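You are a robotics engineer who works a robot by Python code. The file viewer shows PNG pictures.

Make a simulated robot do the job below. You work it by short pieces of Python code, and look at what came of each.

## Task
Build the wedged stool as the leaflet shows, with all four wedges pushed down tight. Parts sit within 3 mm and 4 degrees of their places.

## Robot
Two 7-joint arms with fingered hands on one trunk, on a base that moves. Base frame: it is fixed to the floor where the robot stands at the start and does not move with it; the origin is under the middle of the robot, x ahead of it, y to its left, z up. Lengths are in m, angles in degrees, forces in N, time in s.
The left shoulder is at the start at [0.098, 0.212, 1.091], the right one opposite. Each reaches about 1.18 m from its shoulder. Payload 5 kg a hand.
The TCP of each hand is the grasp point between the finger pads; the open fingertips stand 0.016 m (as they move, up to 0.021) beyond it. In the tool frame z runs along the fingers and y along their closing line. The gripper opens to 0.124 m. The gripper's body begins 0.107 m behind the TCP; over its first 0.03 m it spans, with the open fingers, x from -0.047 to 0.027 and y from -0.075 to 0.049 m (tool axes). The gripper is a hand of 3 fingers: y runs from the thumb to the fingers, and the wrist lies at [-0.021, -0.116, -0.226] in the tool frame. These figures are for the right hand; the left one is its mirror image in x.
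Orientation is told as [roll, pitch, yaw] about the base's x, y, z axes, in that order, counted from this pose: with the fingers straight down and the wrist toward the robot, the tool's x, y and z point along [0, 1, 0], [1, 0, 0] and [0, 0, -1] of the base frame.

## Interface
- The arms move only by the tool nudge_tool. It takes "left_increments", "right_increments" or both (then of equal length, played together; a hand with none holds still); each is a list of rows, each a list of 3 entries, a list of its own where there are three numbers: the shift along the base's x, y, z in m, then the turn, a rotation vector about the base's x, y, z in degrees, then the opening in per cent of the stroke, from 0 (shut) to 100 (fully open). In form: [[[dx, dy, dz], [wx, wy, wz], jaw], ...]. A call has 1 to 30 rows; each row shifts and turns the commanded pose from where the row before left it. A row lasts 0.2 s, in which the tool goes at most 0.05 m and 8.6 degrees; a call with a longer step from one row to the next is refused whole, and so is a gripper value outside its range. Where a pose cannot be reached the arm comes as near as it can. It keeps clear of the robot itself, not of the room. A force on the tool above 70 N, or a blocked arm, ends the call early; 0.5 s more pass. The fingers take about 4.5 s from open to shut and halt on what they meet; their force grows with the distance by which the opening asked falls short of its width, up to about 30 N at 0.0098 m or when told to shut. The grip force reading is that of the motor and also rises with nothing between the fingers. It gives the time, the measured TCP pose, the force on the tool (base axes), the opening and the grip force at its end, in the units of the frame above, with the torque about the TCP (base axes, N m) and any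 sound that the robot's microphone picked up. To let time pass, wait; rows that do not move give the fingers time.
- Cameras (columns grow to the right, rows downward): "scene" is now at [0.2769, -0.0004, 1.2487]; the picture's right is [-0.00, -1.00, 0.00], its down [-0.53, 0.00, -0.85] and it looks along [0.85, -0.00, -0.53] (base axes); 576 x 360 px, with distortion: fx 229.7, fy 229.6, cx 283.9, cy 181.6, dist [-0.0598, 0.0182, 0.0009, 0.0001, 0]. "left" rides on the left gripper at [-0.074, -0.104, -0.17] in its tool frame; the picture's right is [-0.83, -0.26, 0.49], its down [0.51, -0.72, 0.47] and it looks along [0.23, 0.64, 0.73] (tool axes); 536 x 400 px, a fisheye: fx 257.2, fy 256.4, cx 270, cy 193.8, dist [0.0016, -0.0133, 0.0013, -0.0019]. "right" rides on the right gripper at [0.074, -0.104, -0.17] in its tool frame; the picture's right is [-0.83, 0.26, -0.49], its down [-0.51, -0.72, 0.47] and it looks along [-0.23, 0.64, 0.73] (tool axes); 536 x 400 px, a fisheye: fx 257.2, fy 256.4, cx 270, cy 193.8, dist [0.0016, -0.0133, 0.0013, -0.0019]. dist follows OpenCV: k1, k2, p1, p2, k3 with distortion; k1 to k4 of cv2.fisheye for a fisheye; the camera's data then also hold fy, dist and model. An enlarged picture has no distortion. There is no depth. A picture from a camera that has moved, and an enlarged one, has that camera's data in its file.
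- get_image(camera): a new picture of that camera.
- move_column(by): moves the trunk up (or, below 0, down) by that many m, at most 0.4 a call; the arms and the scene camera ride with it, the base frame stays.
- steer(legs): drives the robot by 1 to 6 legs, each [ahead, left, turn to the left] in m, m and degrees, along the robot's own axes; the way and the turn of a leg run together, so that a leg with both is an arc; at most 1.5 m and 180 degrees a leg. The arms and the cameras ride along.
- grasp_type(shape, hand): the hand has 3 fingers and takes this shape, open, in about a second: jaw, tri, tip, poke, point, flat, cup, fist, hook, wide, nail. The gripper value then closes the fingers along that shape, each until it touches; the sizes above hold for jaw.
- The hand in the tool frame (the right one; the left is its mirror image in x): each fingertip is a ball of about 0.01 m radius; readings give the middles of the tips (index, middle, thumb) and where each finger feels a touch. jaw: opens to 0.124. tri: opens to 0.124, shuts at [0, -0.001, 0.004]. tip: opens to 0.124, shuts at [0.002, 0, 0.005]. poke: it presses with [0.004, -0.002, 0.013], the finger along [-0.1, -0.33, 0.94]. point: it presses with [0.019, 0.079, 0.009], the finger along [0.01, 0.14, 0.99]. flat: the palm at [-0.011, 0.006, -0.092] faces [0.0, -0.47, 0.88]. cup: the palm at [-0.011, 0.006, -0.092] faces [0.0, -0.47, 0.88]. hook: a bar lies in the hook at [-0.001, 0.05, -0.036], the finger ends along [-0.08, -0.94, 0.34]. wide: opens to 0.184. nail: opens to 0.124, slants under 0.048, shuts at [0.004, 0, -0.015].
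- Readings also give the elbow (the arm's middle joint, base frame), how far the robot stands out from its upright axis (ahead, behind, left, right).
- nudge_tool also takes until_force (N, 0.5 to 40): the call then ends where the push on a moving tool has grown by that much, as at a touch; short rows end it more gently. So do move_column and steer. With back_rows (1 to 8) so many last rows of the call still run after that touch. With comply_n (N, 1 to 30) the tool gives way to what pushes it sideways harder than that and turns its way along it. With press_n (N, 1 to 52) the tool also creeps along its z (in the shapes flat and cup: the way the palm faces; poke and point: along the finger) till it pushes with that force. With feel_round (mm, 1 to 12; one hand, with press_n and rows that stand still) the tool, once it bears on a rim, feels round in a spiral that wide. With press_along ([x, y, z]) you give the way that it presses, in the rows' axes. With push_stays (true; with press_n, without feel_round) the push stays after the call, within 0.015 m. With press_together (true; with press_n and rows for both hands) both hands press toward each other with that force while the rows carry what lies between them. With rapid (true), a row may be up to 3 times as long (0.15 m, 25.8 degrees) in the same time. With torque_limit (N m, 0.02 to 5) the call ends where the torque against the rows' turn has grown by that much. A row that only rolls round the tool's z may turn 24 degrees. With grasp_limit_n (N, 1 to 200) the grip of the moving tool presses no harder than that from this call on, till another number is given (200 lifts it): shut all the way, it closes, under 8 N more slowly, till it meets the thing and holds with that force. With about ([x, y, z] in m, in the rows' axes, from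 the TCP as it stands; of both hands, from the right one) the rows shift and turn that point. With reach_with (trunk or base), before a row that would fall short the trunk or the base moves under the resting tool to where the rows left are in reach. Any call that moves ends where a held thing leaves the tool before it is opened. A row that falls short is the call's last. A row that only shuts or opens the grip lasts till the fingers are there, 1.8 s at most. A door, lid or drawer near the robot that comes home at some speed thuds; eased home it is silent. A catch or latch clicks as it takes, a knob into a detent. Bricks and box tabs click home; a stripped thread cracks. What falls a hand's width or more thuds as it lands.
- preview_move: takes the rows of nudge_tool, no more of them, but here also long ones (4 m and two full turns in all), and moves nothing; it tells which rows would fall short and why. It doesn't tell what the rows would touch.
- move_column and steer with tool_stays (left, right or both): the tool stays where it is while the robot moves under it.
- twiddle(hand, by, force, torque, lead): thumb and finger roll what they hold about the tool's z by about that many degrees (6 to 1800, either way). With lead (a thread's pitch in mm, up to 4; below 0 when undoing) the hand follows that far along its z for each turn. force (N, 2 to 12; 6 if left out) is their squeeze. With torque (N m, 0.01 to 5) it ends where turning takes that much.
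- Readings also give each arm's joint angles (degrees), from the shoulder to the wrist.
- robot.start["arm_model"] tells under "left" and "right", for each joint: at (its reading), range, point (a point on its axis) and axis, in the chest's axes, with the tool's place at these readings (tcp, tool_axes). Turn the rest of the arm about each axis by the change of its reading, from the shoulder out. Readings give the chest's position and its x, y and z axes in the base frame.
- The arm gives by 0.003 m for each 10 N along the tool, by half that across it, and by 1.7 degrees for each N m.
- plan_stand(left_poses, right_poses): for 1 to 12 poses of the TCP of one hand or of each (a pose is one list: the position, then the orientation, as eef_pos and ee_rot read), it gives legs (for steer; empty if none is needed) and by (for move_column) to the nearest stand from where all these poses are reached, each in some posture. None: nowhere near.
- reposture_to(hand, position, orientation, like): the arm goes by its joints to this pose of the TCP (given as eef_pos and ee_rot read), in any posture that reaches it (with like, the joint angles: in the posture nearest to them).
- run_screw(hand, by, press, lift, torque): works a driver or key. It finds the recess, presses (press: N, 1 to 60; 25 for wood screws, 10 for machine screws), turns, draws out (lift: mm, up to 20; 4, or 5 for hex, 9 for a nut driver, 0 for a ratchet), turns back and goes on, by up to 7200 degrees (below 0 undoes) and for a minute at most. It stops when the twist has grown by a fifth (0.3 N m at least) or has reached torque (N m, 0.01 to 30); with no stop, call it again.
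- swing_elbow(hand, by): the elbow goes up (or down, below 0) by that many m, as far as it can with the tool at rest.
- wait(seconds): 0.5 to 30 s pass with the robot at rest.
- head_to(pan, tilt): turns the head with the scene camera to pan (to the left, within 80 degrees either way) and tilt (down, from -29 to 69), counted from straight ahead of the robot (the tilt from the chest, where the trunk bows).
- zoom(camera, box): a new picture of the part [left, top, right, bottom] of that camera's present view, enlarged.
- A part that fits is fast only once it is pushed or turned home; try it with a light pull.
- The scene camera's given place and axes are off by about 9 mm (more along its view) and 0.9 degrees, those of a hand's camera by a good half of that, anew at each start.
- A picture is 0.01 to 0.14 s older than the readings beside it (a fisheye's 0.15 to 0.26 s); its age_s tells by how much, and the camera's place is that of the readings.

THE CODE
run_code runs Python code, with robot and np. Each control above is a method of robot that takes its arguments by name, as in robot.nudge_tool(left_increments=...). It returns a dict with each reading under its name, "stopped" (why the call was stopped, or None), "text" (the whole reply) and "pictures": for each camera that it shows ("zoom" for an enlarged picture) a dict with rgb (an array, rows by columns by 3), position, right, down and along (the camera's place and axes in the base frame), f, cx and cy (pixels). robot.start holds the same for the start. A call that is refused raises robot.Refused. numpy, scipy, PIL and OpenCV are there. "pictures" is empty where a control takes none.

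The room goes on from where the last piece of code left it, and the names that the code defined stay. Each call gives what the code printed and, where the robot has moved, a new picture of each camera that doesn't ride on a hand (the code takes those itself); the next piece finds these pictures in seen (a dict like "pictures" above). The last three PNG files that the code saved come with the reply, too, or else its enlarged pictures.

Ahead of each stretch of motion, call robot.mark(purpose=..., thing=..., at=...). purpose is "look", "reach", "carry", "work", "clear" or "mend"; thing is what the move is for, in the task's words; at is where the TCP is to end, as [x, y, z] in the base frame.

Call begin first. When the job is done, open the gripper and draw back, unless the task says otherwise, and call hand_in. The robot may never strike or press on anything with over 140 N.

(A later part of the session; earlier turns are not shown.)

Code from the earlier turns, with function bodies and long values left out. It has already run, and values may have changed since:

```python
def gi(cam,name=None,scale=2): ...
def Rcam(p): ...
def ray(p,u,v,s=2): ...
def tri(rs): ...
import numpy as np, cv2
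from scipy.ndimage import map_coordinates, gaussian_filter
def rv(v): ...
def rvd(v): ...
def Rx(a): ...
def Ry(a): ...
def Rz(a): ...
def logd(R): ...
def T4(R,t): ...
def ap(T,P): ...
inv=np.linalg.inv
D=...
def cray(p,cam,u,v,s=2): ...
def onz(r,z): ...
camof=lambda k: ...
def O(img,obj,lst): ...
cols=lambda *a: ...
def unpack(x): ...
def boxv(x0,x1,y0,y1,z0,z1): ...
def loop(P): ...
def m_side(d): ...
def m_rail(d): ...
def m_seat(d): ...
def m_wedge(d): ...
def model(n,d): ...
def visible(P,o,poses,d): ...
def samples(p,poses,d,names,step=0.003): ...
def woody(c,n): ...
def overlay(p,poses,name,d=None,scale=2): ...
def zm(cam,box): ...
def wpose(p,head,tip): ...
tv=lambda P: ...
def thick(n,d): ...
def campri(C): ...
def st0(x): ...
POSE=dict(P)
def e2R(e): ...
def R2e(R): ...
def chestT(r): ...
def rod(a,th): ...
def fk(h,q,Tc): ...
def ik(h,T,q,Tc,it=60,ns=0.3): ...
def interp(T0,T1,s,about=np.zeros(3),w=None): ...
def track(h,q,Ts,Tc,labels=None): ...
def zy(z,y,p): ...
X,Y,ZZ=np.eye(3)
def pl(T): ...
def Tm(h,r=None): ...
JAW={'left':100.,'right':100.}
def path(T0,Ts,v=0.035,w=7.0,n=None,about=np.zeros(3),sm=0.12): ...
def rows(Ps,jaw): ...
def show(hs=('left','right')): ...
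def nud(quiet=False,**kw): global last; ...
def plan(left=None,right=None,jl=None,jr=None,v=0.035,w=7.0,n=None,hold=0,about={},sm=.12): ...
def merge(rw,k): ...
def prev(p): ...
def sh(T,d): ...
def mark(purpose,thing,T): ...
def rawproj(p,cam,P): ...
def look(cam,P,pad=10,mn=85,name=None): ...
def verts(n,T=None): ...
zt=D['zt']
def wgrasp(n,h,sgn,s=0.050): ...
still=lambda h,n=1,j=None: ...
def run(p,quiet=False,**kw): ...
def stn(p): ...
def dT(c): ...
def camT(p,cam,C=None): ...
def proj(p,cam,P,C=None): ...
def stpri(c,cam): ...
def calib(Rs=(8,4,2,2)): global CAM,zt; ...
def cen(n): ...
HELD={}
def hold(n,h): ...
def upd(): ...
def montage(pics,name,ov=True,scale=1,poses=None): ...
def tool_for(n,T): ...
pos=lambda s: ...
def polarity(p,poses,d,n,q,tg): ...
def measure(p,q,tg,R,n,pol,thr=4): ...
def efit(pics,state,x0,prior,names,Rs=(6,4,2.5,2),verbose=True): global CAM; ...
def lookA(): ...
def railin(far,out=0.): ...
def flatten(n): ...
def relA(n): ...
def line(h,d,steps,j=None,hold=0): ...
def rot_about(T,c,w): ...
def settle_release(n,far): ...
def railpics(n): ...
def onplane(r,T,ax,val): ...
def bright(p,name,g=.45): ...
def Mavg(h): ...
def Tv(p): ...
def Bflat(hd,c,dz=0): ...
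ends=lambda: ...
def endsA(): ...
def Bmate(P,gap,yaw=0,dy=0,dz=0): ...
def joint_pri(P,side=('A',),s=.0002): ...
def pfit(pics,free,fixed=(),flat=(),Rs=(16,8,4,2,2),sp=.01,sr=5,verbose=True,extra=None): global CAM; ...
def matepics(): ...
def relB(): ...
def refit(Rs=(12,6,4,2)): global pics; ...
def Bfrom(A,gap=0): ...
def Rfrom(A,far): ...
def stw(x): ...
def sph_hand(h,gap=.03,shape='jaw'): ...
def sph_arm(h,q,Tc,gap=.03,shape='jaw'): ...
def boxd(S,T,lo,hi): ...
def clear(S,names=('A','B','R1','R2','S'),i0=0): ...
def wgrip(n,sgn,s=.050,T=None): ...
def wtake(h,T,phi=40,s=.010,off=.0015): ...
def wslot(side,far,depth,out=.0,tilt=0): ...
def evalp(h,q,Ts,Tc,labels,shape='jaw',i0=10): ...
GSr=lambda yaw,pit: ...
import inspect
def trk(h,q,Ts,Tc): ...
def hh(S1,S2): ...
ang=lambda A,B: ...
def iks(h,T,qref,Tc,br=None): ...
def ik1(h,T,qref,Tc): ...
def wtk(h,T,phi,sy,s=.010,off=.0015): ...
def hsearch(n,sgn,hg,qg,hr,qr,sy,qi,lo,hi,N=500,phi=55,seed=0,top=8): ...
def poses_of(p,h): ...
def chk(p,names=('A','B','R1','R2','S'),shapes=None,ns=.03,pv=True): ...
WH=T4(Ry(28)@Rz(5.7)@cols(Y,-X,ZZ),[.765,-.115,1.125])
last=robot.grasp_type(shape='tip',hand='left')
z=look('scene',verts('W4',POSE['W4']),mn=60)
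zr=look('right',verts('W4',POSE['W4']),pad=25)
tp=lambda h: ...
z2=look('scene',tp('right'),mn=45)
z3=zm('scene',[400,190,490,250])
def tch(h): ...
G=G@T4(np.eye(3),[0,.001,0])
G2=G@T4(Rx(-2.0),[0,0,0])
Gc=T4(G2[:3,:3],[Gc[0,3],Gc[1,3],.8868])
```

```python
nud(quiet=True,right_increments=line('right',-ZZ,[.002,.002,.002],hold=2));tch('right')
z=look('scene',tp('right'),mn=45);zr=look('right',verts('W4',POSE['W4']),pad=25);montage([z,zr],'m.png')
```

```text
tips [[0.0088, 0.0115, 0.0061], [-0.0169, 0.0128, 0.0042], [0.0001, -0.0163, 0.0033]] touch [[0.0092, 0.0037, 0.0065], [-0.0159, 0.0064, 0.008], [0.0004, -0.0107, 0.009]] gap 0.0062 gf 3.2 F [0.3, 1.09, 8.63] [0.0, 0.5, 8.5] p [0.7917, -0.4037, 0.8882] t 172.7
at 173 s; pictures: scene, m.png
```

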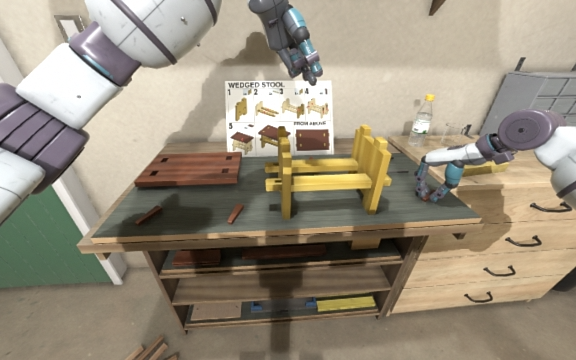

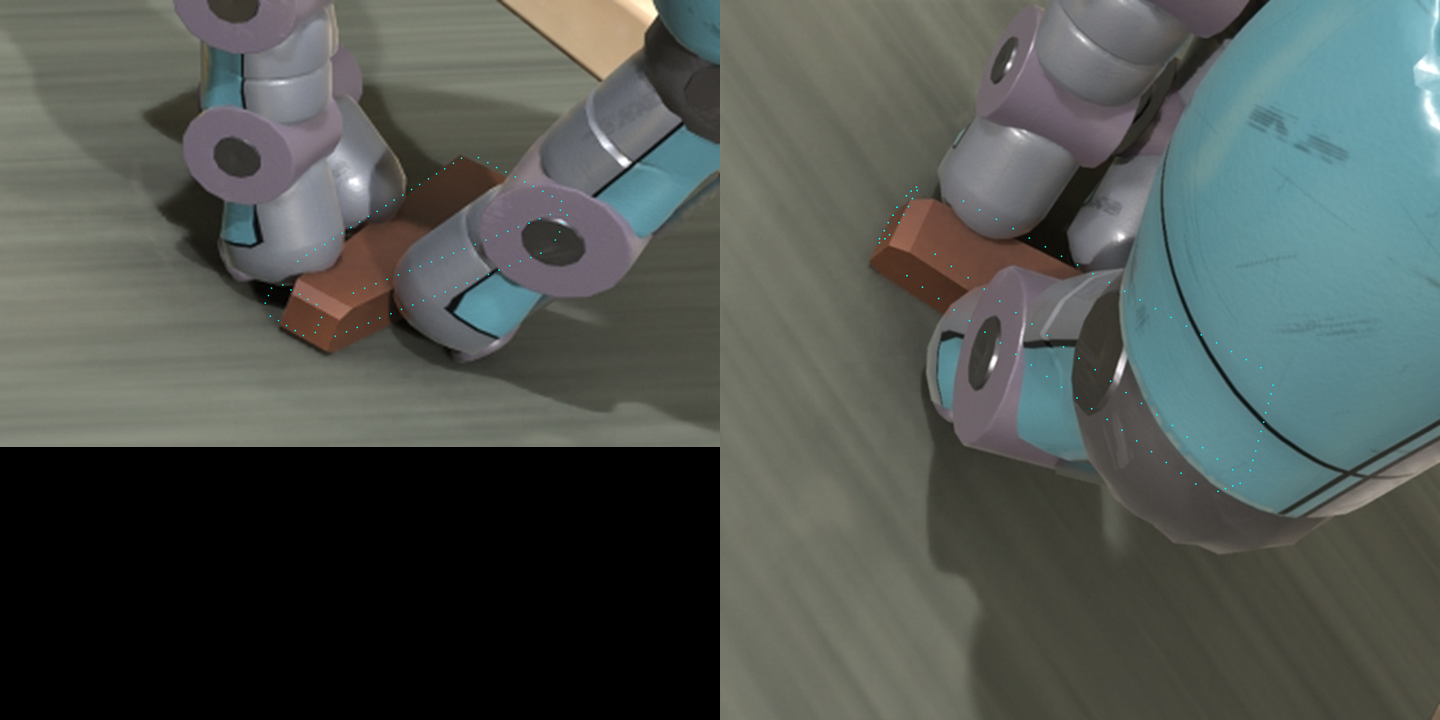

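```python
pfit([z,zr],['W4'],flat=['W4'],Rs=(24,12,6,3,2),sp=.003,sr=3,verbose=False);hold('W4','right')
nud(quiet=True,right_increments=line('right',ZZ,[.003,.003,.003],hold=2));tch('right');upd()
z=look('scene',tp('right'),mn=45);zr=look('right',verts('W4',POSE['W4']),pad=25);montage([z,zr],'m.png')
```

```text
W4 moved mm [-1.   0.1  0. ] deg [-0.    0.    3.24] sd [0.3 0.2 3. ] [3.  3.  0.1]
 tips [[0.0092, 0.0076, 0.0043], [-0.0161, 0.011, 0.0052], [0.0006, -0.014, 0.0032]] touch [[0.009, 0.004, 0.0117], [-0.0159, 0.0046, 0.0123], [0.0005, -0.0078, 0.011]] gap 0.0039 gf 2.7 F [-0.63, -0.23, 2.25] [-1.1, 0.1, 2.6] p [0.791, -0.4037, 0.8926] t 174.1
at 174 s; pictures: scene, m.png
```

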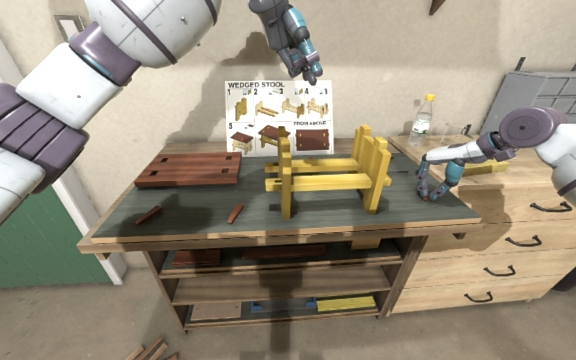

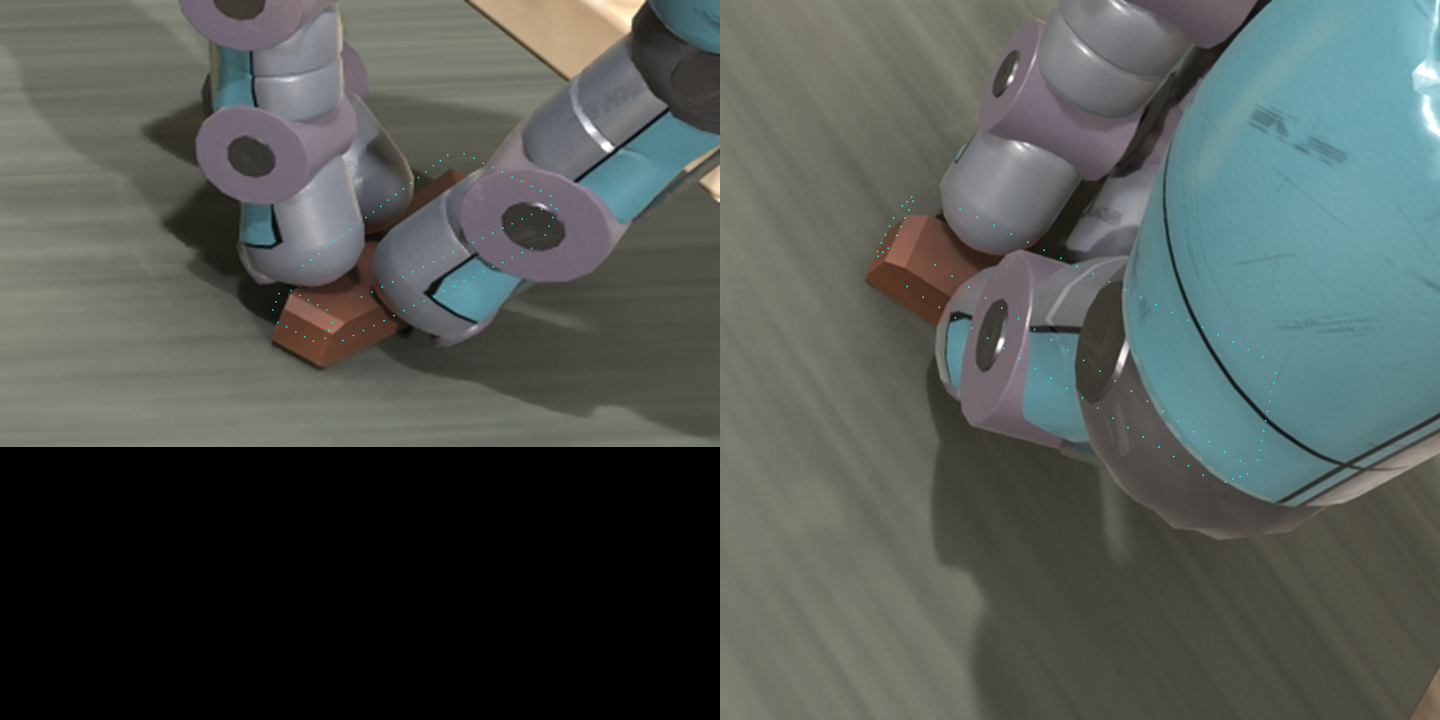

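```python
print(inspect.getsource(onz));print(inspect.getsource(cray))
E=[];ims=[]
for box in ([385,205,475,261],[190,212,280,268],[90,215,180,271]):
    zE=zm('scene',box);g=zE['rgb'].astype(float);c=g[...,0]-g[...,2];ims.append(zE)
    for u in range(20,c.shape[1]-20,40):
        col=gaussian_filter(c[:,u-3:u+4].mean(1)/(g[:,u-3:u+4].mean((1,2))+10),1);d=np.gradient(col)
        cand=[v for v in range(5,len(d)-5) if d[v]>.04 and d[v]>=d[v-1] and d[v]>d[v+1]]
        pts=[onz(zE,[u,v+.5*(d[v-1]-d[v+1])/(d[v-1]-2*d[v]+d[v+1])],zt) for v in cand]
        pts=[np.ravel(a) for a in pts];pts=[a for a in pts if abs(a[0]-(.662-.0866*a[1]))<.008]
        if pts:E.append(pts[0])
E=np.array(E);ce=np.polyfit(E[:,1],E[:,0],1);print(len(E),ce,np.degrees(np.arctan(-ce[0])),((E[:,0]-np.polyval(ce,E[:,1]))*1000).round(1))
montage(ims,'m.png',ov=False)
```

```text
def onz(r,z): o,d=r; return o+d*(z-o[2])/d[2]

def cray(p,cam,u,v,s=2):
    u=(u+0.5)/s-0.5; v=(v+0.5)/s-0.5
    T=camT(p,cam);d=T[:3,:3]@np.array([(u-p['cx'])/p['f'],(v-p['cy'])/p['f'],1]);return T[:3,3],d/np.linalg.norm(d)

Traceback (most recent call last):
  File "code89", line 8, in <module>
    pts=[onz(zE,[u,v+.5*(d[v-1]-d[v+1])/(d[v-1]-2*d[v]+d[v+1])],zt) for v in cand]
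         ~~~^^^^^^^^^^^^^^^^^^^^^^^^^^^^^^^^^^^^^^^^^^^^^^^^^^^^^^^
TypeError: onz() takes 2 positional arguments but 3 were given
at 174 s; pictures: 639_zoom.png
```

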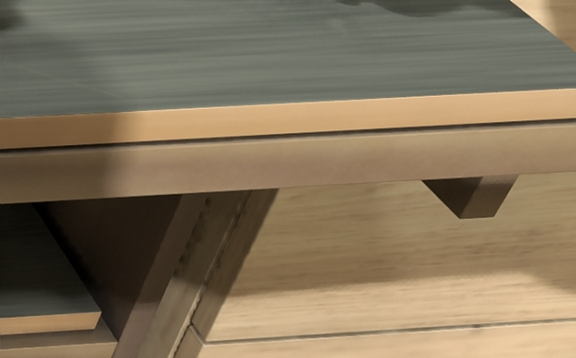

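```python
def edgefit(boxes,prior=(-.0866,.662)):
    E=[];ims=[]
    for box in boxes:
        zE=zm('scene',box);g=zE['rgb'].astype(float);c=g[...,0]-g[...,2];ims.append(zE)
        for u in range(20,c.shape[1]-20,40):
            col=gaussian_filter(c[:,u-3:u+4].mean(1)/(g[:,u-3:u+4].mean((1,2))+10),1);d=np.gradient(col)
            cand=[v for v in range(5,len(d)-5) if d[v]>.04 and d[v]>=d[v-1] and d[v]>d[v+1]]
            pts=[onz(cray(zE,'scene',u,v+.5*(d[v-1]-d[v+1])/(d[v-1]-2*d[v]+d[v+1]),1),zt) for v in cand]
            pts=[a for a in pts if abs(a[0]-np.polyval(prior,a[1]))<.008]
            if pts:E.append(pts[0])
    E=np.array(E);ce=np.polyfit(E[:,1],E[:,0],1);print(len(E),ce,np.degrees(np.arctan(-ce[0])),((E[:,0]-np.polyval(ce,E[:,1]))*1000).round(1));return ce,ims
ce,ims=edgefit(([385,205,475,261],[190,212,280,268],[90,215,180,271]))
TB=T4(Rz(np.degrees(np.arctan(-ce[0]))),[ce[1],0,zt])
def wedge_at_edge(y,zdir=-168,over=.0145,s=.009,off=.003):
    Zw=Rz(zdir)@X;W=T4(cols(np.cross(ZZ,Zw),ZZ,Zw),[0,0,0]);W[:3,3]=ap(TB,[-over,y,D['wt']/2])-W[:3,:3]@[off,0,-s];return W
Tc=chestT(last);qR0=np.array(last['right_joint angles']);qL0=np.array(last['left_joint angles'])
print('CG inboard',ap(inv(TB)@wedge_at_edge(0),[-.0023,0,-.0313]))
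for h,y in(('right',-.40),('right',-.15),('right',.1),('right',.2),('left',.12),('left',.3)):
  for sy in(-1,1):
    T=wtk(h,wedge_at_edge(y,-168 if h=='right' else 175),60,sy,.009,.003)
    print(h,y,sy,[(o[0].round().astype(int).tolist(),round(o[1]),o[2][3].round(2).tolist(),o[2][5].round(2).tolist(),clear(sph_arm(h,o[0],Tc,.03,'tip'))) for o in iks(h,T,qR0,Tc) if o[1]>3])
```

```text
42 [-0.0873  0.6621] 4.989465954728187 [-0.2 -0.  -0.   0.   0.2 -0.   0.1  0.1  0.1  0.3  0.3  0.3  0.3  0.2 -0.1 -0.2 -0.1 -0.5 -0.4 -0.4 -0.5 -0.5 -0.5 -0.6 -0.6 -0.5 -0.3 -0.3  0.1  0.2  0.2
  0.   0.5  0.6  0.5  0.5  0.5  0.6  0.5  0.  -0.2 -0.2]
CG inboard [0.007  0.008  0.0049]
right -0.4 -1 [([60, 97, -43, 120, 121, -23, 138], 24, [0.11, -0.69, 1.14], [0.5, -0.54, 0.99], (0.062, 'tab', 12)), ([24, 114, -20, 120, 10, 13, -103], 24, [0.17, -0.65, 1.26], [0.5, -0.54, 0.99], (0.062, 'tab', 12)), ([66, 97, -48, 120, -61, 23, -40], 24, [0.1, -0.69, 1.13], [0.5, -0.54, 0.99], (0.062, 'tab', 12)), ([17, 123, -20, 120, -132, -18, 43], 24, [0.21, -0.62, 1.32], [0.5, -0.54, 0.99], (0.062, 'tab', 12))]
right -0.4 1 [([39, 17, 30, 99, 136, -62, -86], 28, [0.15, -0.37, 0.64], [0.53, -0.57, 0.76], (0.043, 'tab', 12)), ([30, 68, -16, 99, 39, 59, 30], 45, [0.11, -0.65, 0.9], [0.53, -0.57, 0.76], (0.043, 'tab', 12)), ([54, 78, -51, 99, -126, -69, -160], 12, [0.16, -0.68, 0.98], [0.53, -0.57, 0.76], (0.043, 'tab', 12))]
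right -0.15 -1 [([87, 74, -64, 138, 50, -42, -149], 6, [0.24, -0.66, 1.0], [0.47, -0.29, 0.99], (0.062, 'tab', 12)), ([45, 11, 7, 138, 46, -99, 162], 6, [0.21, -0.31, 0.64], [0.47, -0.29, 0.99], (0.062, 'tab', 12)), ([136, 73, -117, 138, -140, 31, 49], 6, [0.27, -0.66, 1.1], [0.47, -0.29, 0.99], (0.062, 'tab', 12))]
right -0.15 1 [([45, 58, -38, 118, 52, 43, -3], 26, [0.17, -0.61, 0.83], [0.5, -0.32, 0.76], (0.043, 'tab', 12)), ([30, 11, 7, 118, 134, -40, -99], 26, [0.08, -0.31, 0.62], [0.5, -0.32, 0.76], (0.043, 'tab', 12)), ([29, 22, -1, 118, -26, 32, 64], 26, [0.08, -0.39, 0.65], [0.5, -0.32, 0.76], (0.043, 'tab', 12)), ([81, 67, -84, 118, -110, -60, 165], 7, [0.26, -0.64, 0.94], [0.51, -0.32, 0.76], (0.043, 'tab', 12)), ([34, 45, -19, 118, -153, -33, -163], 9, [0.12, -0.54, 0.74], [0.51, -0.32, 0.76], (0.043, 'tab', 12))]
right 0.1 -1 [([85, 34, -64, 137, 28, -76, -135], 7, [0.42, -0.45, 0.83], [0.45, -0.04, 0.99], (0.062, 'tab', 12)), ([43, -14, -22, 137, 8, -99, 162], 7, [0.19, -0.09, 0.64], [0.45, -0.04, 0.99], (0.062, 'tab', 12)), ([115, 38, -95, 137, -153, 63, 70], 7, [0.49, -0.48, 1.01], [0.45, -0.04, 0.99], (0.062, 'tab', 12))]
right 0.1 1 [([68, 39, -70, 119, 77, 43, -45], 25, [0.32, -0.48, 0.76], [0.48, -0.07, 0.76], (0.044, 'tab', 12)), ([38, 16, -32, 119, 5, 16, 13], 25, [0.14, -0.33, 0.63], [0.48, -0.07, 0.76], (0.044, 'tab', 12)), ([31, 2, -20, 119, 131, -23, -119], 25, [0.09, -0.22, 0.61], [0.48, -0.07, 0.76], (0.044, 'tab', 12)), ([71, 39, -74, 119, -101, -46, 134], 25, [0.33, -0.49, 0.78], [0.48, -0.07, 0.76], (0.044, 'tab', 12))]
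right 0.2 -1 [([86, 19, -68, 130, 21, -82, -133], 14, [0.46, -0.34, 0.8], [0.44, 0.06, 0.99], (0.062, 'tab', 12)), ([42, -20, -33, 130, -3, -94, 165], 3, [0.17, -0.03, 0.65], [0.44, 0.06, 0.99], (0.062, 'tab', 12)), ([115, 24, -95, 130, -154, 70, 75], 10, [0.54, -0.37, 1.0], [0.44, 0.06, 0.99], (0.062, 'tab', 12))]
right 0.2 1 [([68, 26, -71, 115, 80, 42, -55], 29, [0.34, -0.39, 0.72], [0.47, 0.03, 0.76], (0.044, 'tab', 12)), ([38, 4, -36, 115, -9, 14, 16], 27, [0.14, -0.23, 0.61], [0.47, 0.03, 0.76], (0.044, 'tab', 12)), ([32, -5, -28, 115, 130, -20, -128], 18, [0.1, -0.15, 0.62], [0.47, 0.03, 0.76], (0.044, 'tab', 12)), ([72, 28, -77, 115, -96, -46, 124], 29, [0.37, -0.4, 0.74], [0.47, 0.03, 0.76], (0.044, 'tab', 12))]
left 0.12 -1 [([143, 23, -123, 136, 48, -101, -39], 8, [0.53, 0.37, 1.21], [0.44, -0.0, 0.99], (0.068, 'tab', 12)), ([44, -11, -29, 136, 133, 103, 23], 8, [0.2, 0.1, 0.63], [0.44, -0.0, 0.99], (0.068, 'tab', 12)), ([47, -6, -31, 136, -44, -107, -153], 8, [0.22, 0.14, 0.63], [0.44, -0.0, 0.99], (0.068, 'tab', 12)), ([137, 27, -117, 136, -136, 106, 136], 8, [0.53, 0.4, 1.16], [0.44, -0.0, 0.99], (0.068, 'tab', 12))]
left 0.12 1 [([19, -12, -16, 125, 36, 32, -68], 11, [-0.0, 0.1, 0.64], [0.42, 0.04, 0.76], (0.054, 'tab', 12)), ([40, 23, -45, 125, -103, -70, 81], 19, [0.15, 0.38, 0.65], [0.42, 0.04, 0.76], (0.054, 'tab', 12))]
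left 0.3 -1 []
left 0.3 1 [([18, -10, 7, 131, 23, 19, -37], 13, [-0.01, 0.13, 0.63], [0.4, 0.22, 0.76], (0.055, 'tab', 12)), ([34, 49, -37, 131, 89, 78, -85], 13, [0.11, 0.56, 0.76], [0.4, 0.22, 0.76], (0.055, 'tab', 12)), ([38, 52, -43, 131, -90, -82, 95], 13, [0.14, 0.58, 0.78], [0.4, 0.22, 0.76], (0.055, 'tab', 12))]
at 174 s; pictures: 640_zoom.png, 641_zoom.png, 642_zoom.png
```

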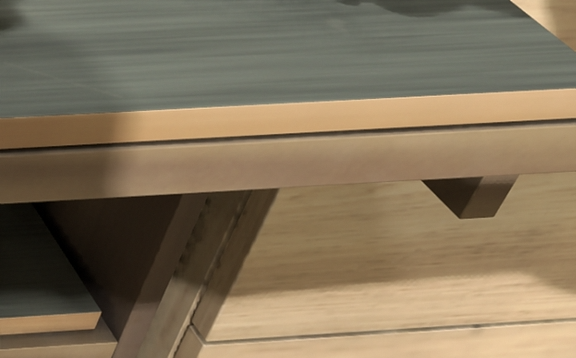

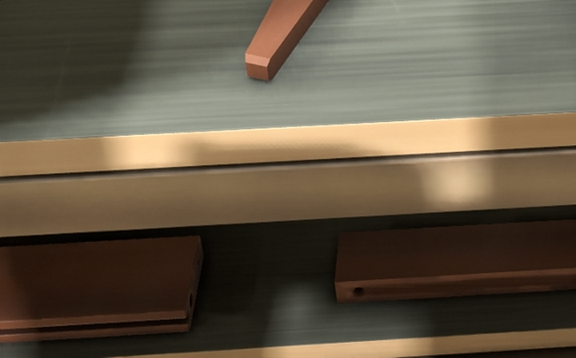

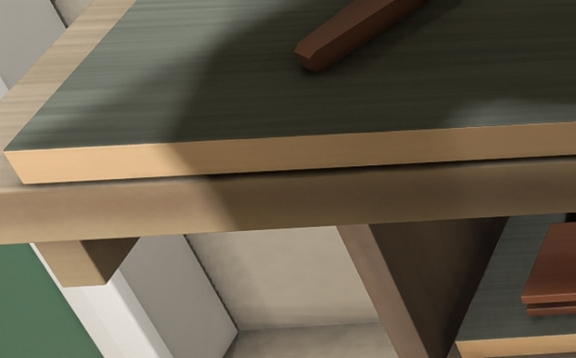

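```python
HELD.pop('W4',None);flatten('W4')
pfit([z,zr],['W4'],flat=['W4'],Rs=(16,8,4,2),sp=.003,sr=3,verbose=False)
WE=wedge_at_edge(-.41);print('rel',np.round(pl(inv(wgrip('W4',1))@Tv(zr))[:3],4))
T0=sh(Tm('right'),[0,0,-.0045]);Te=sh(WE,[.010,0,0])@inv(POSE['W4'])@T0
p=plan(right=Te,v=.012,w=6);chk(p)
```

```text
W4 moved mm [ 0.1 -1.   0. ] deg [ 0.   -0.    0.18] sd [0.3 0.2 3. ] [3.   3.   0.11]
rel [ 0.0011  0.002  -0.0032]
right clear (0.008, 'B', 17, 16) err 0.035 margin 0 q [ 115.   58.  -74.  110.   51. -115.  113.] gap 0.000
hands (0.186, 10, 19, 20) rows 21
21 rows; preview: every row is in reach
right fingertips at the last pose, as now bent (base frame): [[0.745, -0.404, 0.883], [0.722, -0.414, 0.882], [0.731, -0.386, 0.883]]
at 174 s; pictures: scene
```

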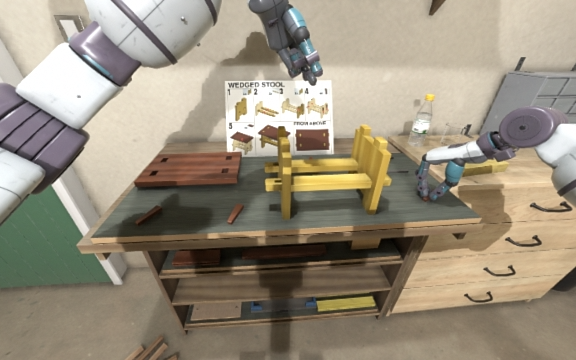

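```python
print(onz(cray(z3,'scene',(1360-720)*.8,(927-720)*.8,1),zt))
WE=wedge_at_edge(-.455,-165);Te=sh(WE,[.010,0,0])@inv(POSE['W4'])@T0
t=chk(plan(right=Te,v=.012,w=6))
mark('mend','wedge',T0)
nud(quiet=True,right_increments=still('right',1,11)+line('right',-ZZ,[.002,.002],11)+still('right',2,0),grasp_limit_n=4);tch('right')
z=look('scene',verts('W4',POSE['W4']),mn=60);zr=look('right',verts('W4',POSE['W4']),pad=25)
pfit([z,zr],['W4'],flat=['W4'],Rs=(16,8,4,2),sp=.003,sr=3,verbose=False);montage([z,zr],'m.png')
```

```text
[ 0.708  -0.5131  0.8702]
right clear (0.044, 'B', 17, 15) err 0.020 margin 0 q [ 104.   60.  -60.  109.   44. -115.  102.] gap 0.000
hands (0.227, 10, 19, 19) rows 20
20 rows; preview: every row is in reach
right fingertips at the last pose, as now bent (base frame): [[0.75, -0.446, 0.881], [0.727, -0.457, 0.88], [0.735, -0.429, 0.882]]
 tips [[0.0078, 0.0112, 0.0046], [-0.0155, 0.0142, 0.0047], [-0.0001, -0.0161, 0.0037]] touch [[0.0085, 0.0055, 0.0086], [-0.0151, 0.0062, 0.0081], [-0.0009, -0.0074, 0.0072]] gap 0.0066 gf 3.6 F [-0.42, -0.33, 1.15] [0.1, 0.4, 2.6] p [0.7913, -0.4045, 0.8876] t 176.7
W4 moved mm [ 0.8  0.5 -0. ] deg [-0.   -0.   -1.33] sd [0.3 0.2 3. ] [3.   3.   0.13]
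at 177 s; pictures: scene, m.png
```

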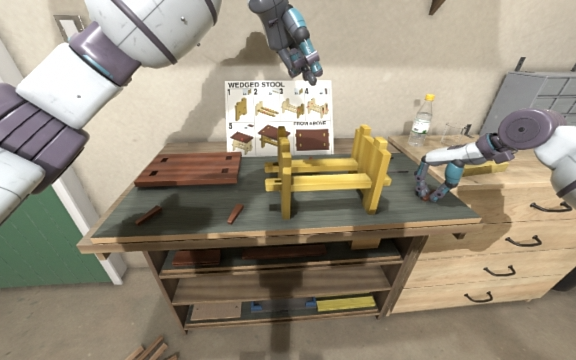

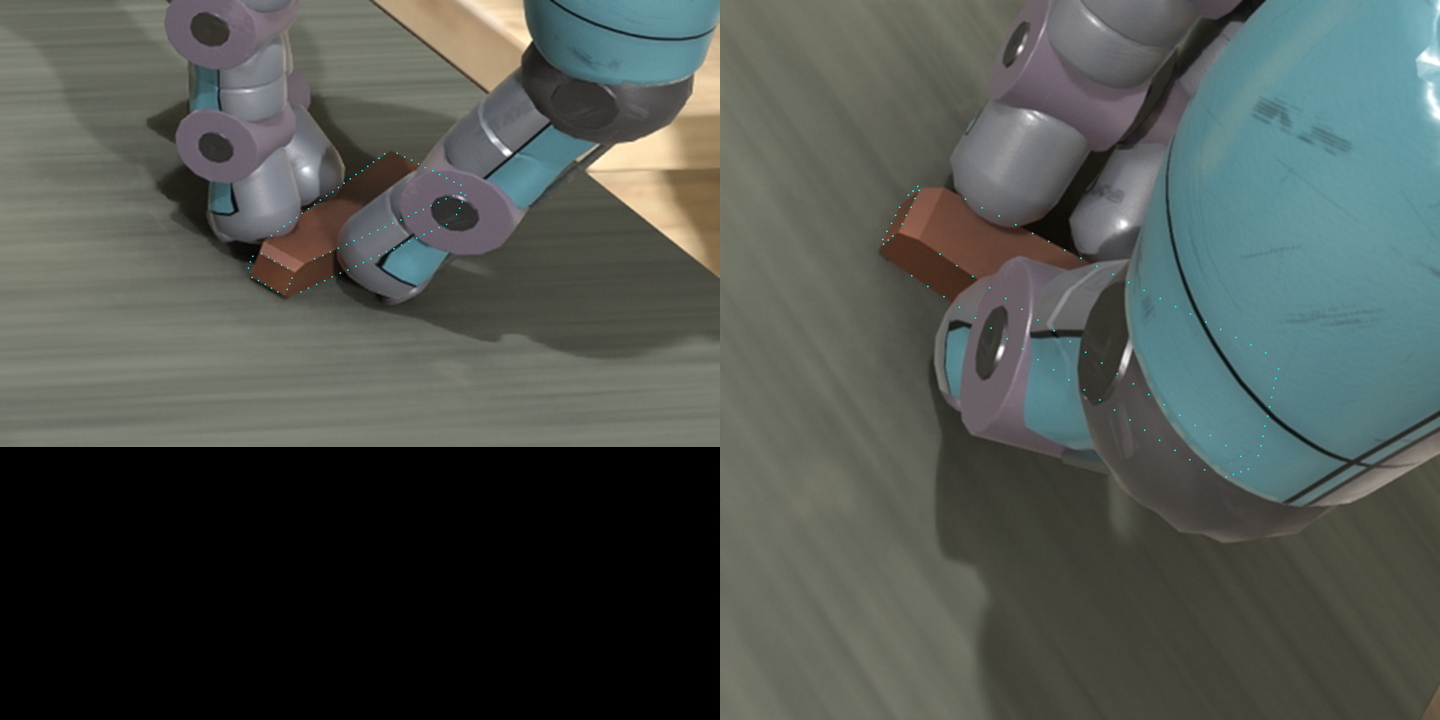

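```python
hold('W4','right');WE=wedge_at_edge(-.45,-165);Te=tool_for('W4',sh(WE,[.010,0,0]));mark('carry','wedge',tool_for('W4',WE))
p=plan(right=Te,v=.012,w=5,hold=2)
if 'every row' in prev(p): run(p,press_n=3.5);tch('right');upd()
z=look('scene',verts('W4',POSE['W4']),mn=80);zr=look('right',verts('W4',POSE['W4']),pad=25);montage([z,zr],'m.png')
```

```text
25 rows; preview: every row is in reach
right fingertips at the last pose, as now bent (base frame): [[0.748, -0.442, 0.882], [0.727, -0.452, 0.882], [0.731, -0.419, 0.882]]
right p [0.7368, -0.4337, 0.8885] e [-0.4, -2.0, -69.2] F [0.2, 0.5, 3.6] M [0.03, -0.02, 0.02] gap 0.0061 gf 4.3 q [104.0, 60.0, -61.0, 110.0, 44.0, -116.0, 101.0] elb [0.3509, -0.6116, 1.0103]
t 181.8 stopped: None | left_mean force: [-0.36, 0.27, -0.18] | right_mean force: [0.46, 0.5, 2.97] | right_touch: [[0.008, 0.0057, 0.0085], [-0.0158, 0.006, 0.0078], [-0.0003, -0.0078, 0.0081]] | right joints allow a turn about the tool's z of: [70.0, -270.0]
 tips [[0.0078, 0.0112, 0.0046], [-0.0155, 0.0142, 0.0047], [0.0005, -0.0144, 0.0039]] touch [[0.008, 0.0057, 0.0085], [-0.0158, 0.006, 0.0078], [-0.0003, -0.0078, 0.0081]] gap 0.0061 gf 4.3 F [0.46, 0.5, 2.97] [0.2, 0.5, 3.6] p [0.7368, -0.4337, 0.8885] t 181.8
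at 182 s; pictures: scene, m.png
```

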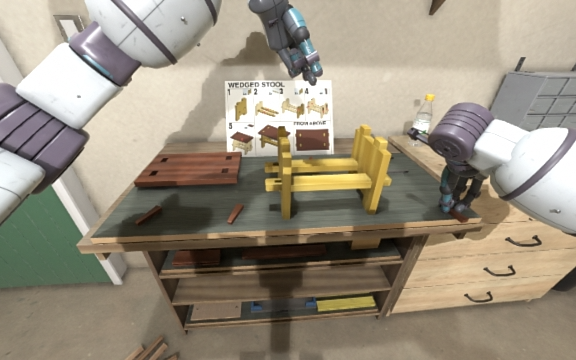

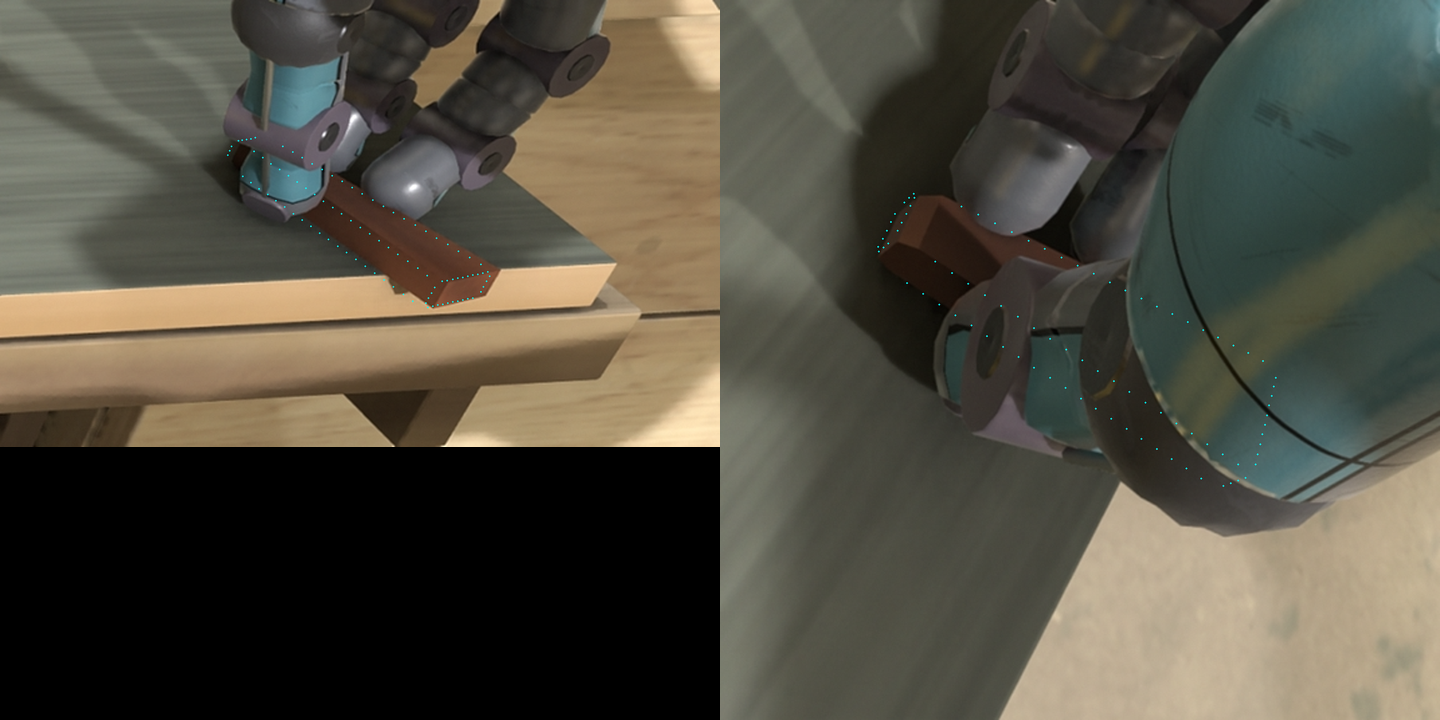

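```python
flatten('W4');pfit([z,zr],['W4'],flat=['W4'],Rs=(10,5,3,2),sp=.003,sr=3,verbose=False);hold('W4','right')
def over(n): return 'pinch point %.4f, CG %.4f'%(ap(inv(TB)@POSE[n],[.003,0,-.009])[0],ap(inv(TB)@POSE[n],[-.0023,0,-.0313])[0])
print(over('W4'));dd=ap(inv(TB)@POSE['W4'],[-.0023,0,-.0313])[0]-.0065
nud(quiet=True,right_increments=line('right',-TB[:3,0],[dd/3]*3,hold=2));tch('right');upd();flatten('W4')
z=look('scene',verts('W4',POSE['W4']),mn=70);zr=look('right',verts('W4',POSE['W4']),pad=25)
pfit([z,zr],['W4'],flat=['W4'],Rs=(10,5,3,2),sp=.003,sr=3,verbose=False);print(over('W4'));montage([z,zr],'m.png')
Tc=chestT(last);qR0=np.array(last['right_joint angles'])
for ph in(50,60):
  for sy in(1,-1):
    T=wtk('right',POSE['W4'],ph,sy,.009,.003)
    print(ph,sy,np.round(pl(T),3),[(o[0].round().astype(int).tolist(),round(o[1]),o[2][3].round(2).tolist(),o[2][5].round(2).tolist()) for o in iks('right',T,qR0,Tc) if o[1]>3])
```

```text
W4 moved mm [ 0.3 -2.2 -0. ] deg [0.   0.   1.85] sd [0.2 0.3 3. ] [3.   3.   0.23]
pinch point -0.0039, CG 0.0169
 tips [[0.0078, 0.0112, 0.0046], [-0.0155, 0.0142, 0.0047], [0.0005, -0.0144, 0.0039]] touch [[0.0079, 0.0047, 0.0078], [-0.0161, 0.0063, 0.0085], [-0.0004, -0.0083, 0.0083]] gap 0.0061 gf 3.9 F [1.64, 0.14, 4.45] [1.9, 0.0, 4.1] p [0.7259, -0.4349, 0.8882] t 182.9
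W4 moved mm [-0.2 -0.4 -0. ] deg [-0.   0.  -1.1] sd [0.2 0.3 3. ] [3.   3.   0.21]
pinch point -0.0151, CG 0.0058
50 1 [  0.685  -0.458   0.875  55.644 -90.      0.   ] [([66, 76, -59, 84, 42, 80, 42], 35, [0.19, -0.67, 0.97], [0.58, -0.66, 0.76]), ([46, 25, 30, 84, 141, -78, -80], 23, [0.21, -0.43, 0.68], [0.58, -0.66, 0.76]), ([82, 77, -79, 84, -133, -83, -141], 31, [0.2, -0.67, 1.0], [0.58, -0.66, 0.76])]
50 -1 [  0.682  -0.456   0.875 124.356  90.      0.   ] [([75, 94, -54, 105, 140, -44, 109], 24, [0.11, -0.69, 1.11], [0.54, -0.63, 0.99]), ([9, 129, -22, 105, -144, -42, 48], 18, [0.26, -0.59, 1.33], [0.54, -0.63, 0.99]), ([97, 93, -75, 105, -42, 45, -70], 39, [0.11, -0.69, 1.1], [0.54, -0.63, 0.99])]
60 1 [  0.684  -0.458   0.875  45.644 -90.      0.   ] [([60, 79, -55, 91, 50, 74, 30], 41, [0.17, -0.68, 0.99], [0.54, -0.63, 0.76]), ([41, 23, 30, 91, 142, -67, -86], 22, [0.17, -0.42, 0.66], [0.54, -0.63, 0.76]), ([78, 80, -77, 91, -126, -78, -152], 20, [0.18, -0.68, 1.01], [0.54, -0.63, 0.76])]
60 -1 [  0.681  -0.455   0.875 134.356  90.      0.   ] [([78, 97, -59, 112, 134, -32, 120], 30, [0.09, -0.69, 1.12], [0.51, -0.6, 0.99]), ([14, 126, -24, 112, -137, -31, 47], 21, [0.23, -0.61, 1.33], [0.51, -0.6, 0.99]), ([44, 102, -31, 112, -29, 27, -73], 32, [0.12, -0.68, 1.18], [0.51, -0.6, 0.99])]
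at 183 s; pictures: scene, m.png
```

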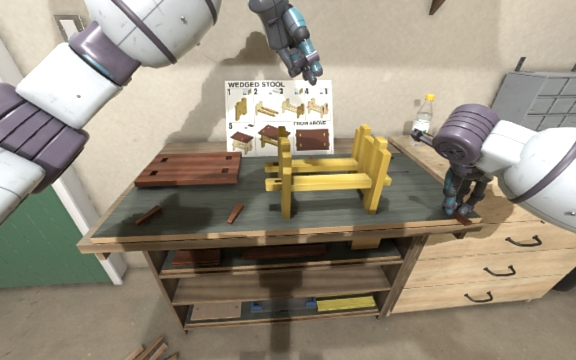

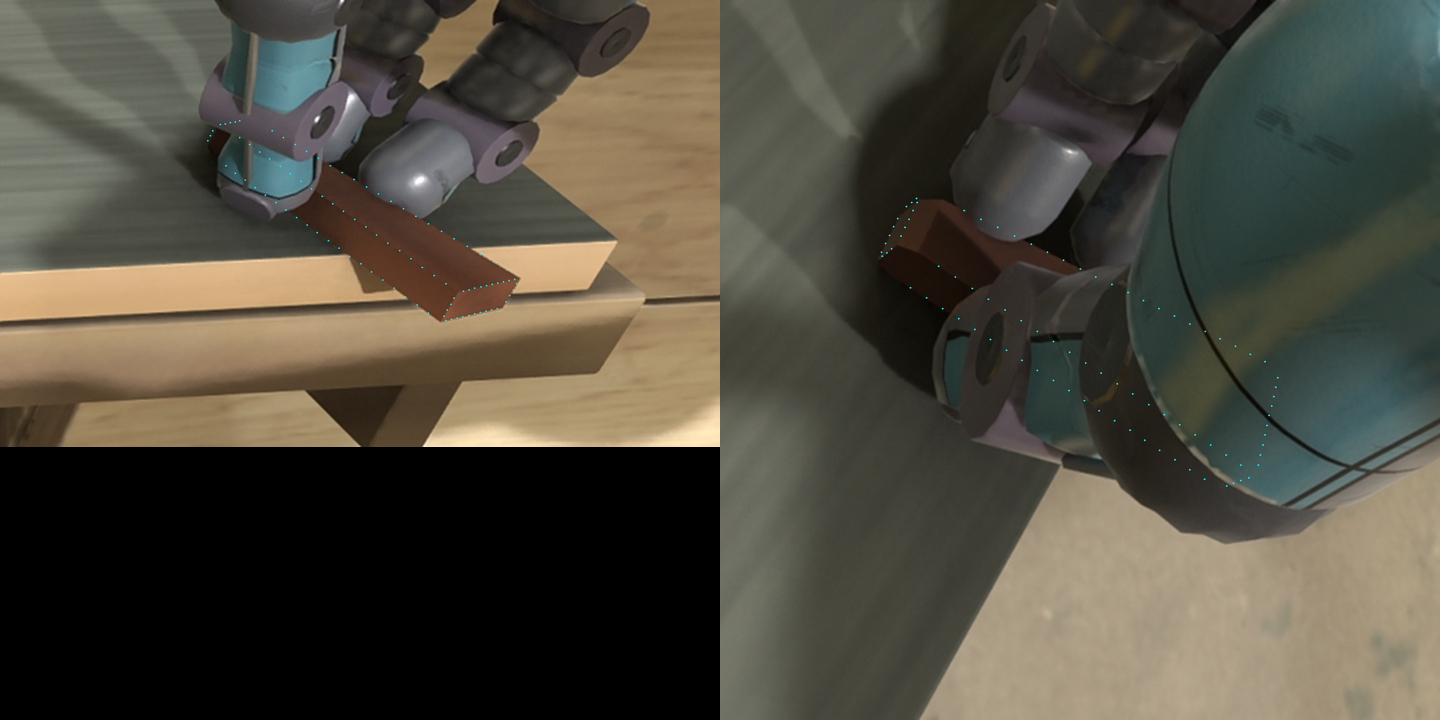

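```python
Tup=sh(Tm('right'),[-.01,0,.05]);mark('clear','wedge',Tup)
nud(quiet=True,right_increments=line('right',ZZ,[.002],20)+still('right',1,20)+line('right',ZZ,[.006,.014],20)+line('right',[-.3,0,1],[.02,.012],20));tch('right');HELD.pop('W4')
last=robot.grasp_type(shape='tip',hand='right');JAW['right']=100
z=look('scene',verts('W4',POSE['W4']),mn=70);zr=look('right',verts('W4',POSE['W4']),pad=25)
pfit([z,zr],['W4'],flat=['W4'],Rs=(10,5,3,2),sp=.002,sr=3,verbose=False);print(over('W4'));montage([z,zr],'m.png')
PF={h:zy([0,-.002,.027],[s*.0028,.027,.002],[s*.0014,0,.0044]) for h,s in(('right',1),('left',-1))}
def wpin(h,T,phi,sy,s=.009,off=.003): return T@zy([-np.cos(np.radians(phi)),0,-np.sin(np.radians(phi))],sy*Y,[off,0,-s])@inv(PF[h])
G=wpin('right',POSE['W4'],55,1);pre=G@T4(np.eye(3),[0,0,-.035]);pre2=G@T4(np.eye(3),[0,.01,-.08])
mid=interp(Tm('right'),pre2,.5);mid[:3,3]=[.65,-.49,.93]
p=plan(right=[mid,pre2,pre],jr=14,hold=3);chk(p)
```

```text
tips [[0.0083, 0.0215, 0.0058], [-0.0145, 0.0219, 0.0053], [-0.0002, -0.0235, 0.0038]] touch None gap 0.0205 gf 0.0 F None [0.2, -0.6, -0.9] p [0.7165, -0.4359, 0.9397] t 184.7
W4 moved mm [-0.6  0.4 -0. ] deg [ 0.   -0.    0.36] sd [0.3 0.3 2. ] [3.   3.   0.09]
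pinch point -0.0157, CG 0.0052
right clear (0.03, 'tab', 12, 25) err 0.273 margin 0 q [ 137.   75. -147.   89. -110.  -97.  172.] gap 0.017
hands (0.219, 10, 17, 0) rows 26
26 rows; preview: right hand would fall short: row 15, 16, 17, 18, 19, 20, 21 (row 15: joint 1, 3, 7 at its end (1 is at the shoulder); short by 0.008 m and 8.0 degrees; another posture of the arm reaches the last pose; with reach_with the robot looks for a place from which the rows are in reach)
right fingertips at the last pose, as now bent (base frame): [[0.667, -0.489, 0.942], [0.639, -0.531, 0.863], [0.661, -0.473, 0.802]]
at 186 s; pictures: scene, m.png
```

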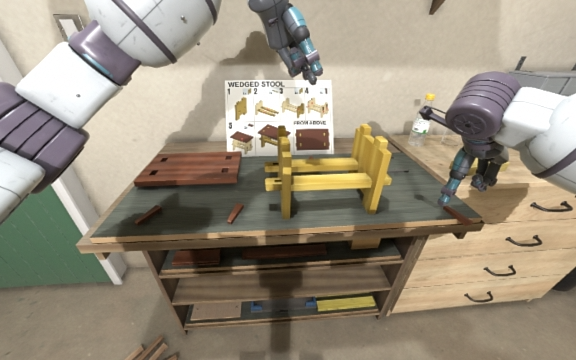

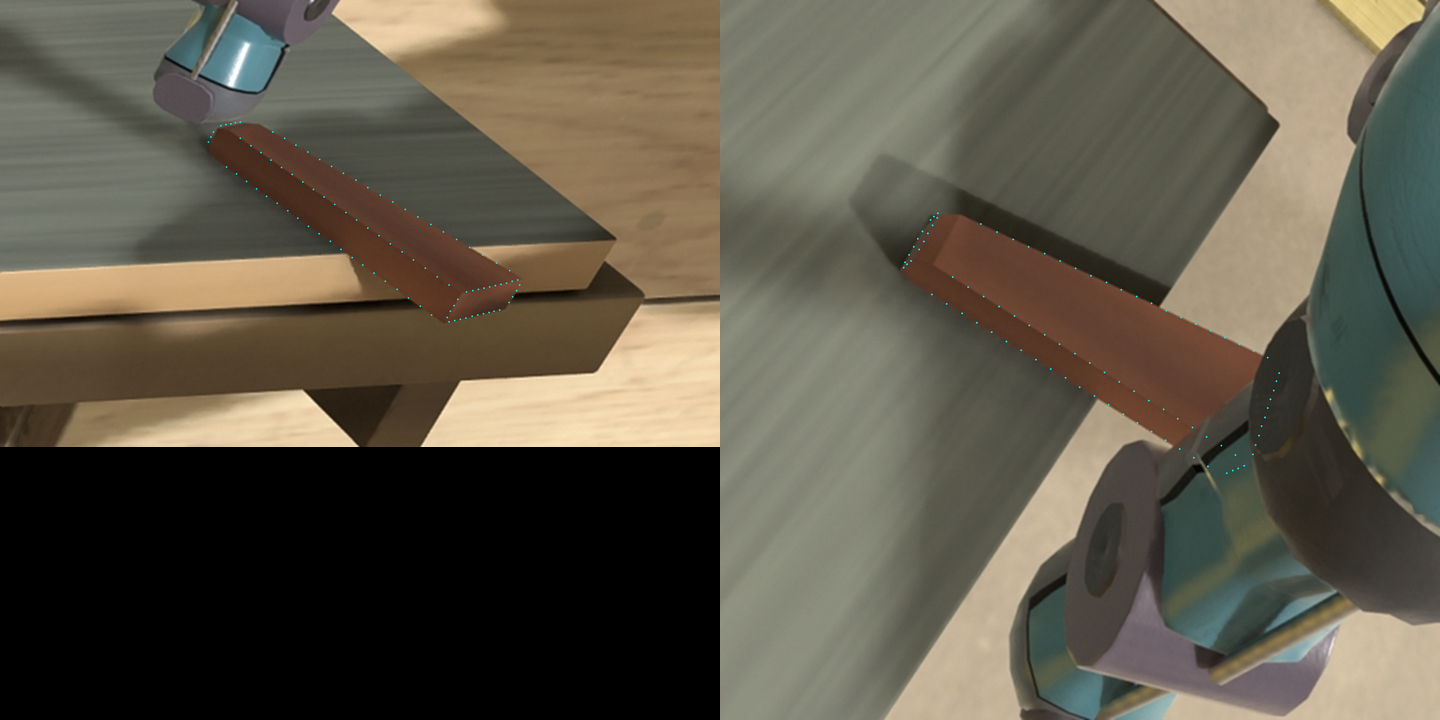

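```python
def jway(h,T1,q1,bump=np.zeros(3),k=6,q0=None,T0=None,lin=1.):
    Tc=chestT(last);q0=np.array(last[h+'_joint angles'],float) if q0 is None else q0;T0=Tm(h) if T0 is None else T0;out=[]
    for s in np.arange(1,k)/k:
        F=fk(h,q0+(q1-q0)*s,Tc)[0].copy();F[:3,3]=F[:3,3]*(1-lin)+lin*(T0[:3,3]*(1-s)+T1[:3,3]*s)+np.array(bump)*4*s*(1-s);out.append(F)
    return out+[T1]
Tc=chestT(last);qR0=np.array(last['right_joint angles']);print(qR0)
sol=iks('right',pre2,qR0,Tc);cand=[]
for o in sol:
    print('---',o[0].round(),o[1])
    for lin in(1,0):
        w=jway('right',pre2,o[0],[-.02,0,.03] if lin else [0,0,0],lin=lin);print([t[:3,3].round(2).tolist() for t in w])
        p=plan(right=w+[pre],jr=14,hold=3,w=7.5);t=chk(p,names=('A','B','W4'));cand.append(p)
```

```text
[ 121.3   64.2  -75.5  112.5   54.1 -115.3  105.1]
--- [ 76.  83. -79.  87.  56.  89.  39.] 26.44393181742724
[[0.69, -0.45, 0.95], [0.67, -0.46, 0.95], [0.66, -0.48, 0.94], [0.64, -0.49, 0.93], [0.64, -0.51, 0.91], [0.63, -0.52, 0.88]]
right clear (0.035, 'W4', 0, 15) err 0.470 margin 0 q [ 170.  134. -147.   95.  164.  -64.  -97.] gap 0.017
hands (0.22, 10, 17, 0) rows 28
28 rows; preview: right hand would fall short: row 16, 17, 18, 19, 20, 21, 22, 23, 24 (row 16: joint 1, 5 at its end (1 is at the shoulder); short by 0.003 m and 3.0 degrees; another posture of the arm reaches the last pose; with reach_with the robot looks for a place from which the rows are in reach)
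right fingertips at the last pose, as now bent (base frame): [[0.667, -0.489, 0.941], [0.639, -0.532, 0.862], [0.661, -0.473, 0.801]]
[[0.79, -0.41, 0.86], [0.83, -0.38, 0.81], [0.84, -0.39, 0.81], [0.82, -0.41, 0.82], [0.75, -0.46, 0.85], [0.63, -0.52, 0.88]]
right clear (-0.067, 'tab', 12, 14) err 0.000 margin 2 q [ 49.  77. -43.  88.  48.  79.  41.] gap 0.017
hands (0.219, 10, 17, 0) rows 28
28 rows; preview: every row is in reach
right fingertips at the last pose, as now bent (base frame): [[0.667, -0.489, 0.941], [0.639, -0.532, 0.863], [0.661, -0.473, 0.801]]
--- [ 35.  32.  29.  87. 158. -70. -85.] 5.636766543791367
[[0.69, -0.45, 0.95], [0.67, -0.46, 0.95], [0.66, -0.48, 0.94], [0.64, -0.49, 0.93], [0.64, -0.51, 0.91], [0.63, -0.52, 0.88]]
right clear (0.016, 'W4', 0, 36) err 0.049 margin 0 q [ 40.  25.  30.  88. 149. -70. -81.] gap 0.017
hands (0.22, 10, 17, 0) rows 40
40 rows; preview: every row is in reach
right fingertips at the last pose, as now bent (base frame): [[0.667, -0.489, 0.941], [0.639, -0.532, 0.863], [0.661, -0.473, 0.801]]
[[0.7, -0.33, 0.9], [0.67, -0.25, 0.89], [0.66, -0.22, 0.9], [0.66, -0.25, 0.92], [0.67, -0.35, 0.91], [0.63, -0.52, 0.88]]
right clear (-0.019, 'B', 3, 16) err 0.007 margin 0 q [ 39.  26.  29.  88. 151. -69. -83.] gap 0.017
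hands (0.173, 10, 17, 7) rows 40
40 rows; preview: every row is in reach
right fingertips at the last pose, as now bent (base frame): [[0.667, -0.489, 0.941], [0.639, -0.532, 0.862], [0.661, -0.473, 0.801]]
--- [  89.   83.  -94.   87. -122.  -90. -142.] 25.06281436760112
[[0.69, -0.45, 0.95], [0.67, -0.46, 0.95], [0.66, -0.48, 0.94], [0.64, -0.49, 0.93], [0.64, -0.51, 0.91], [0.63, -0.52, 0.88]]
right clear (-0.08, 'tab', 14, 22) err 0.446 margin 0 q [  94.   80.  -98.   88. -121.  -87. -145.] gap 0.017
hands (0.179, 10, 19, 7) rows 48
48 rows; preview: right hand would fall short: row 6, 7, 8, 9, 10, 11, 12, 13, 14, 15, 16, 17, 18, 19, 20, 21, 22, 23, 24 (row 6: joint 3, 6 at its end (1 is at the shoulder); short by 0.006 m and 8.0 degrees; another posture of the arm reaches the last pose; with reach_with the robot looks for a place from which the rows are in reach)
right fingertips at the last pose, as now bent (base frame): [[0.667, -0.49, 0.941], [0.639, -0.532, 0.862], [0.661, -0.473, 0.801]]
[[0.73, -0.57, 0.93], [0.71, -0.69, 0.97], [0.68, -0.73, 1.04], [0.67, -0.67, 1.08], [0.66, -0.58, 1.02], [0.63, -0.52, 0.88]]
right clear (-0.002, 'tab', 19, 22) err 0.001 margin 0 q [ 115.   79. -123.   88. -117.  -91. -147.] gap 0.017
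hands (0.221, 10, 17, 0) rows 48
48 rows; preview: every row is in reach
right fingertips at the last pose, as now bent (base frame): [[0.667, -0.489, 0.941], [0.639, -0.532, 0.863], [0.661, -0.473, 0.801]]
at 186 s; pictures: scene
```

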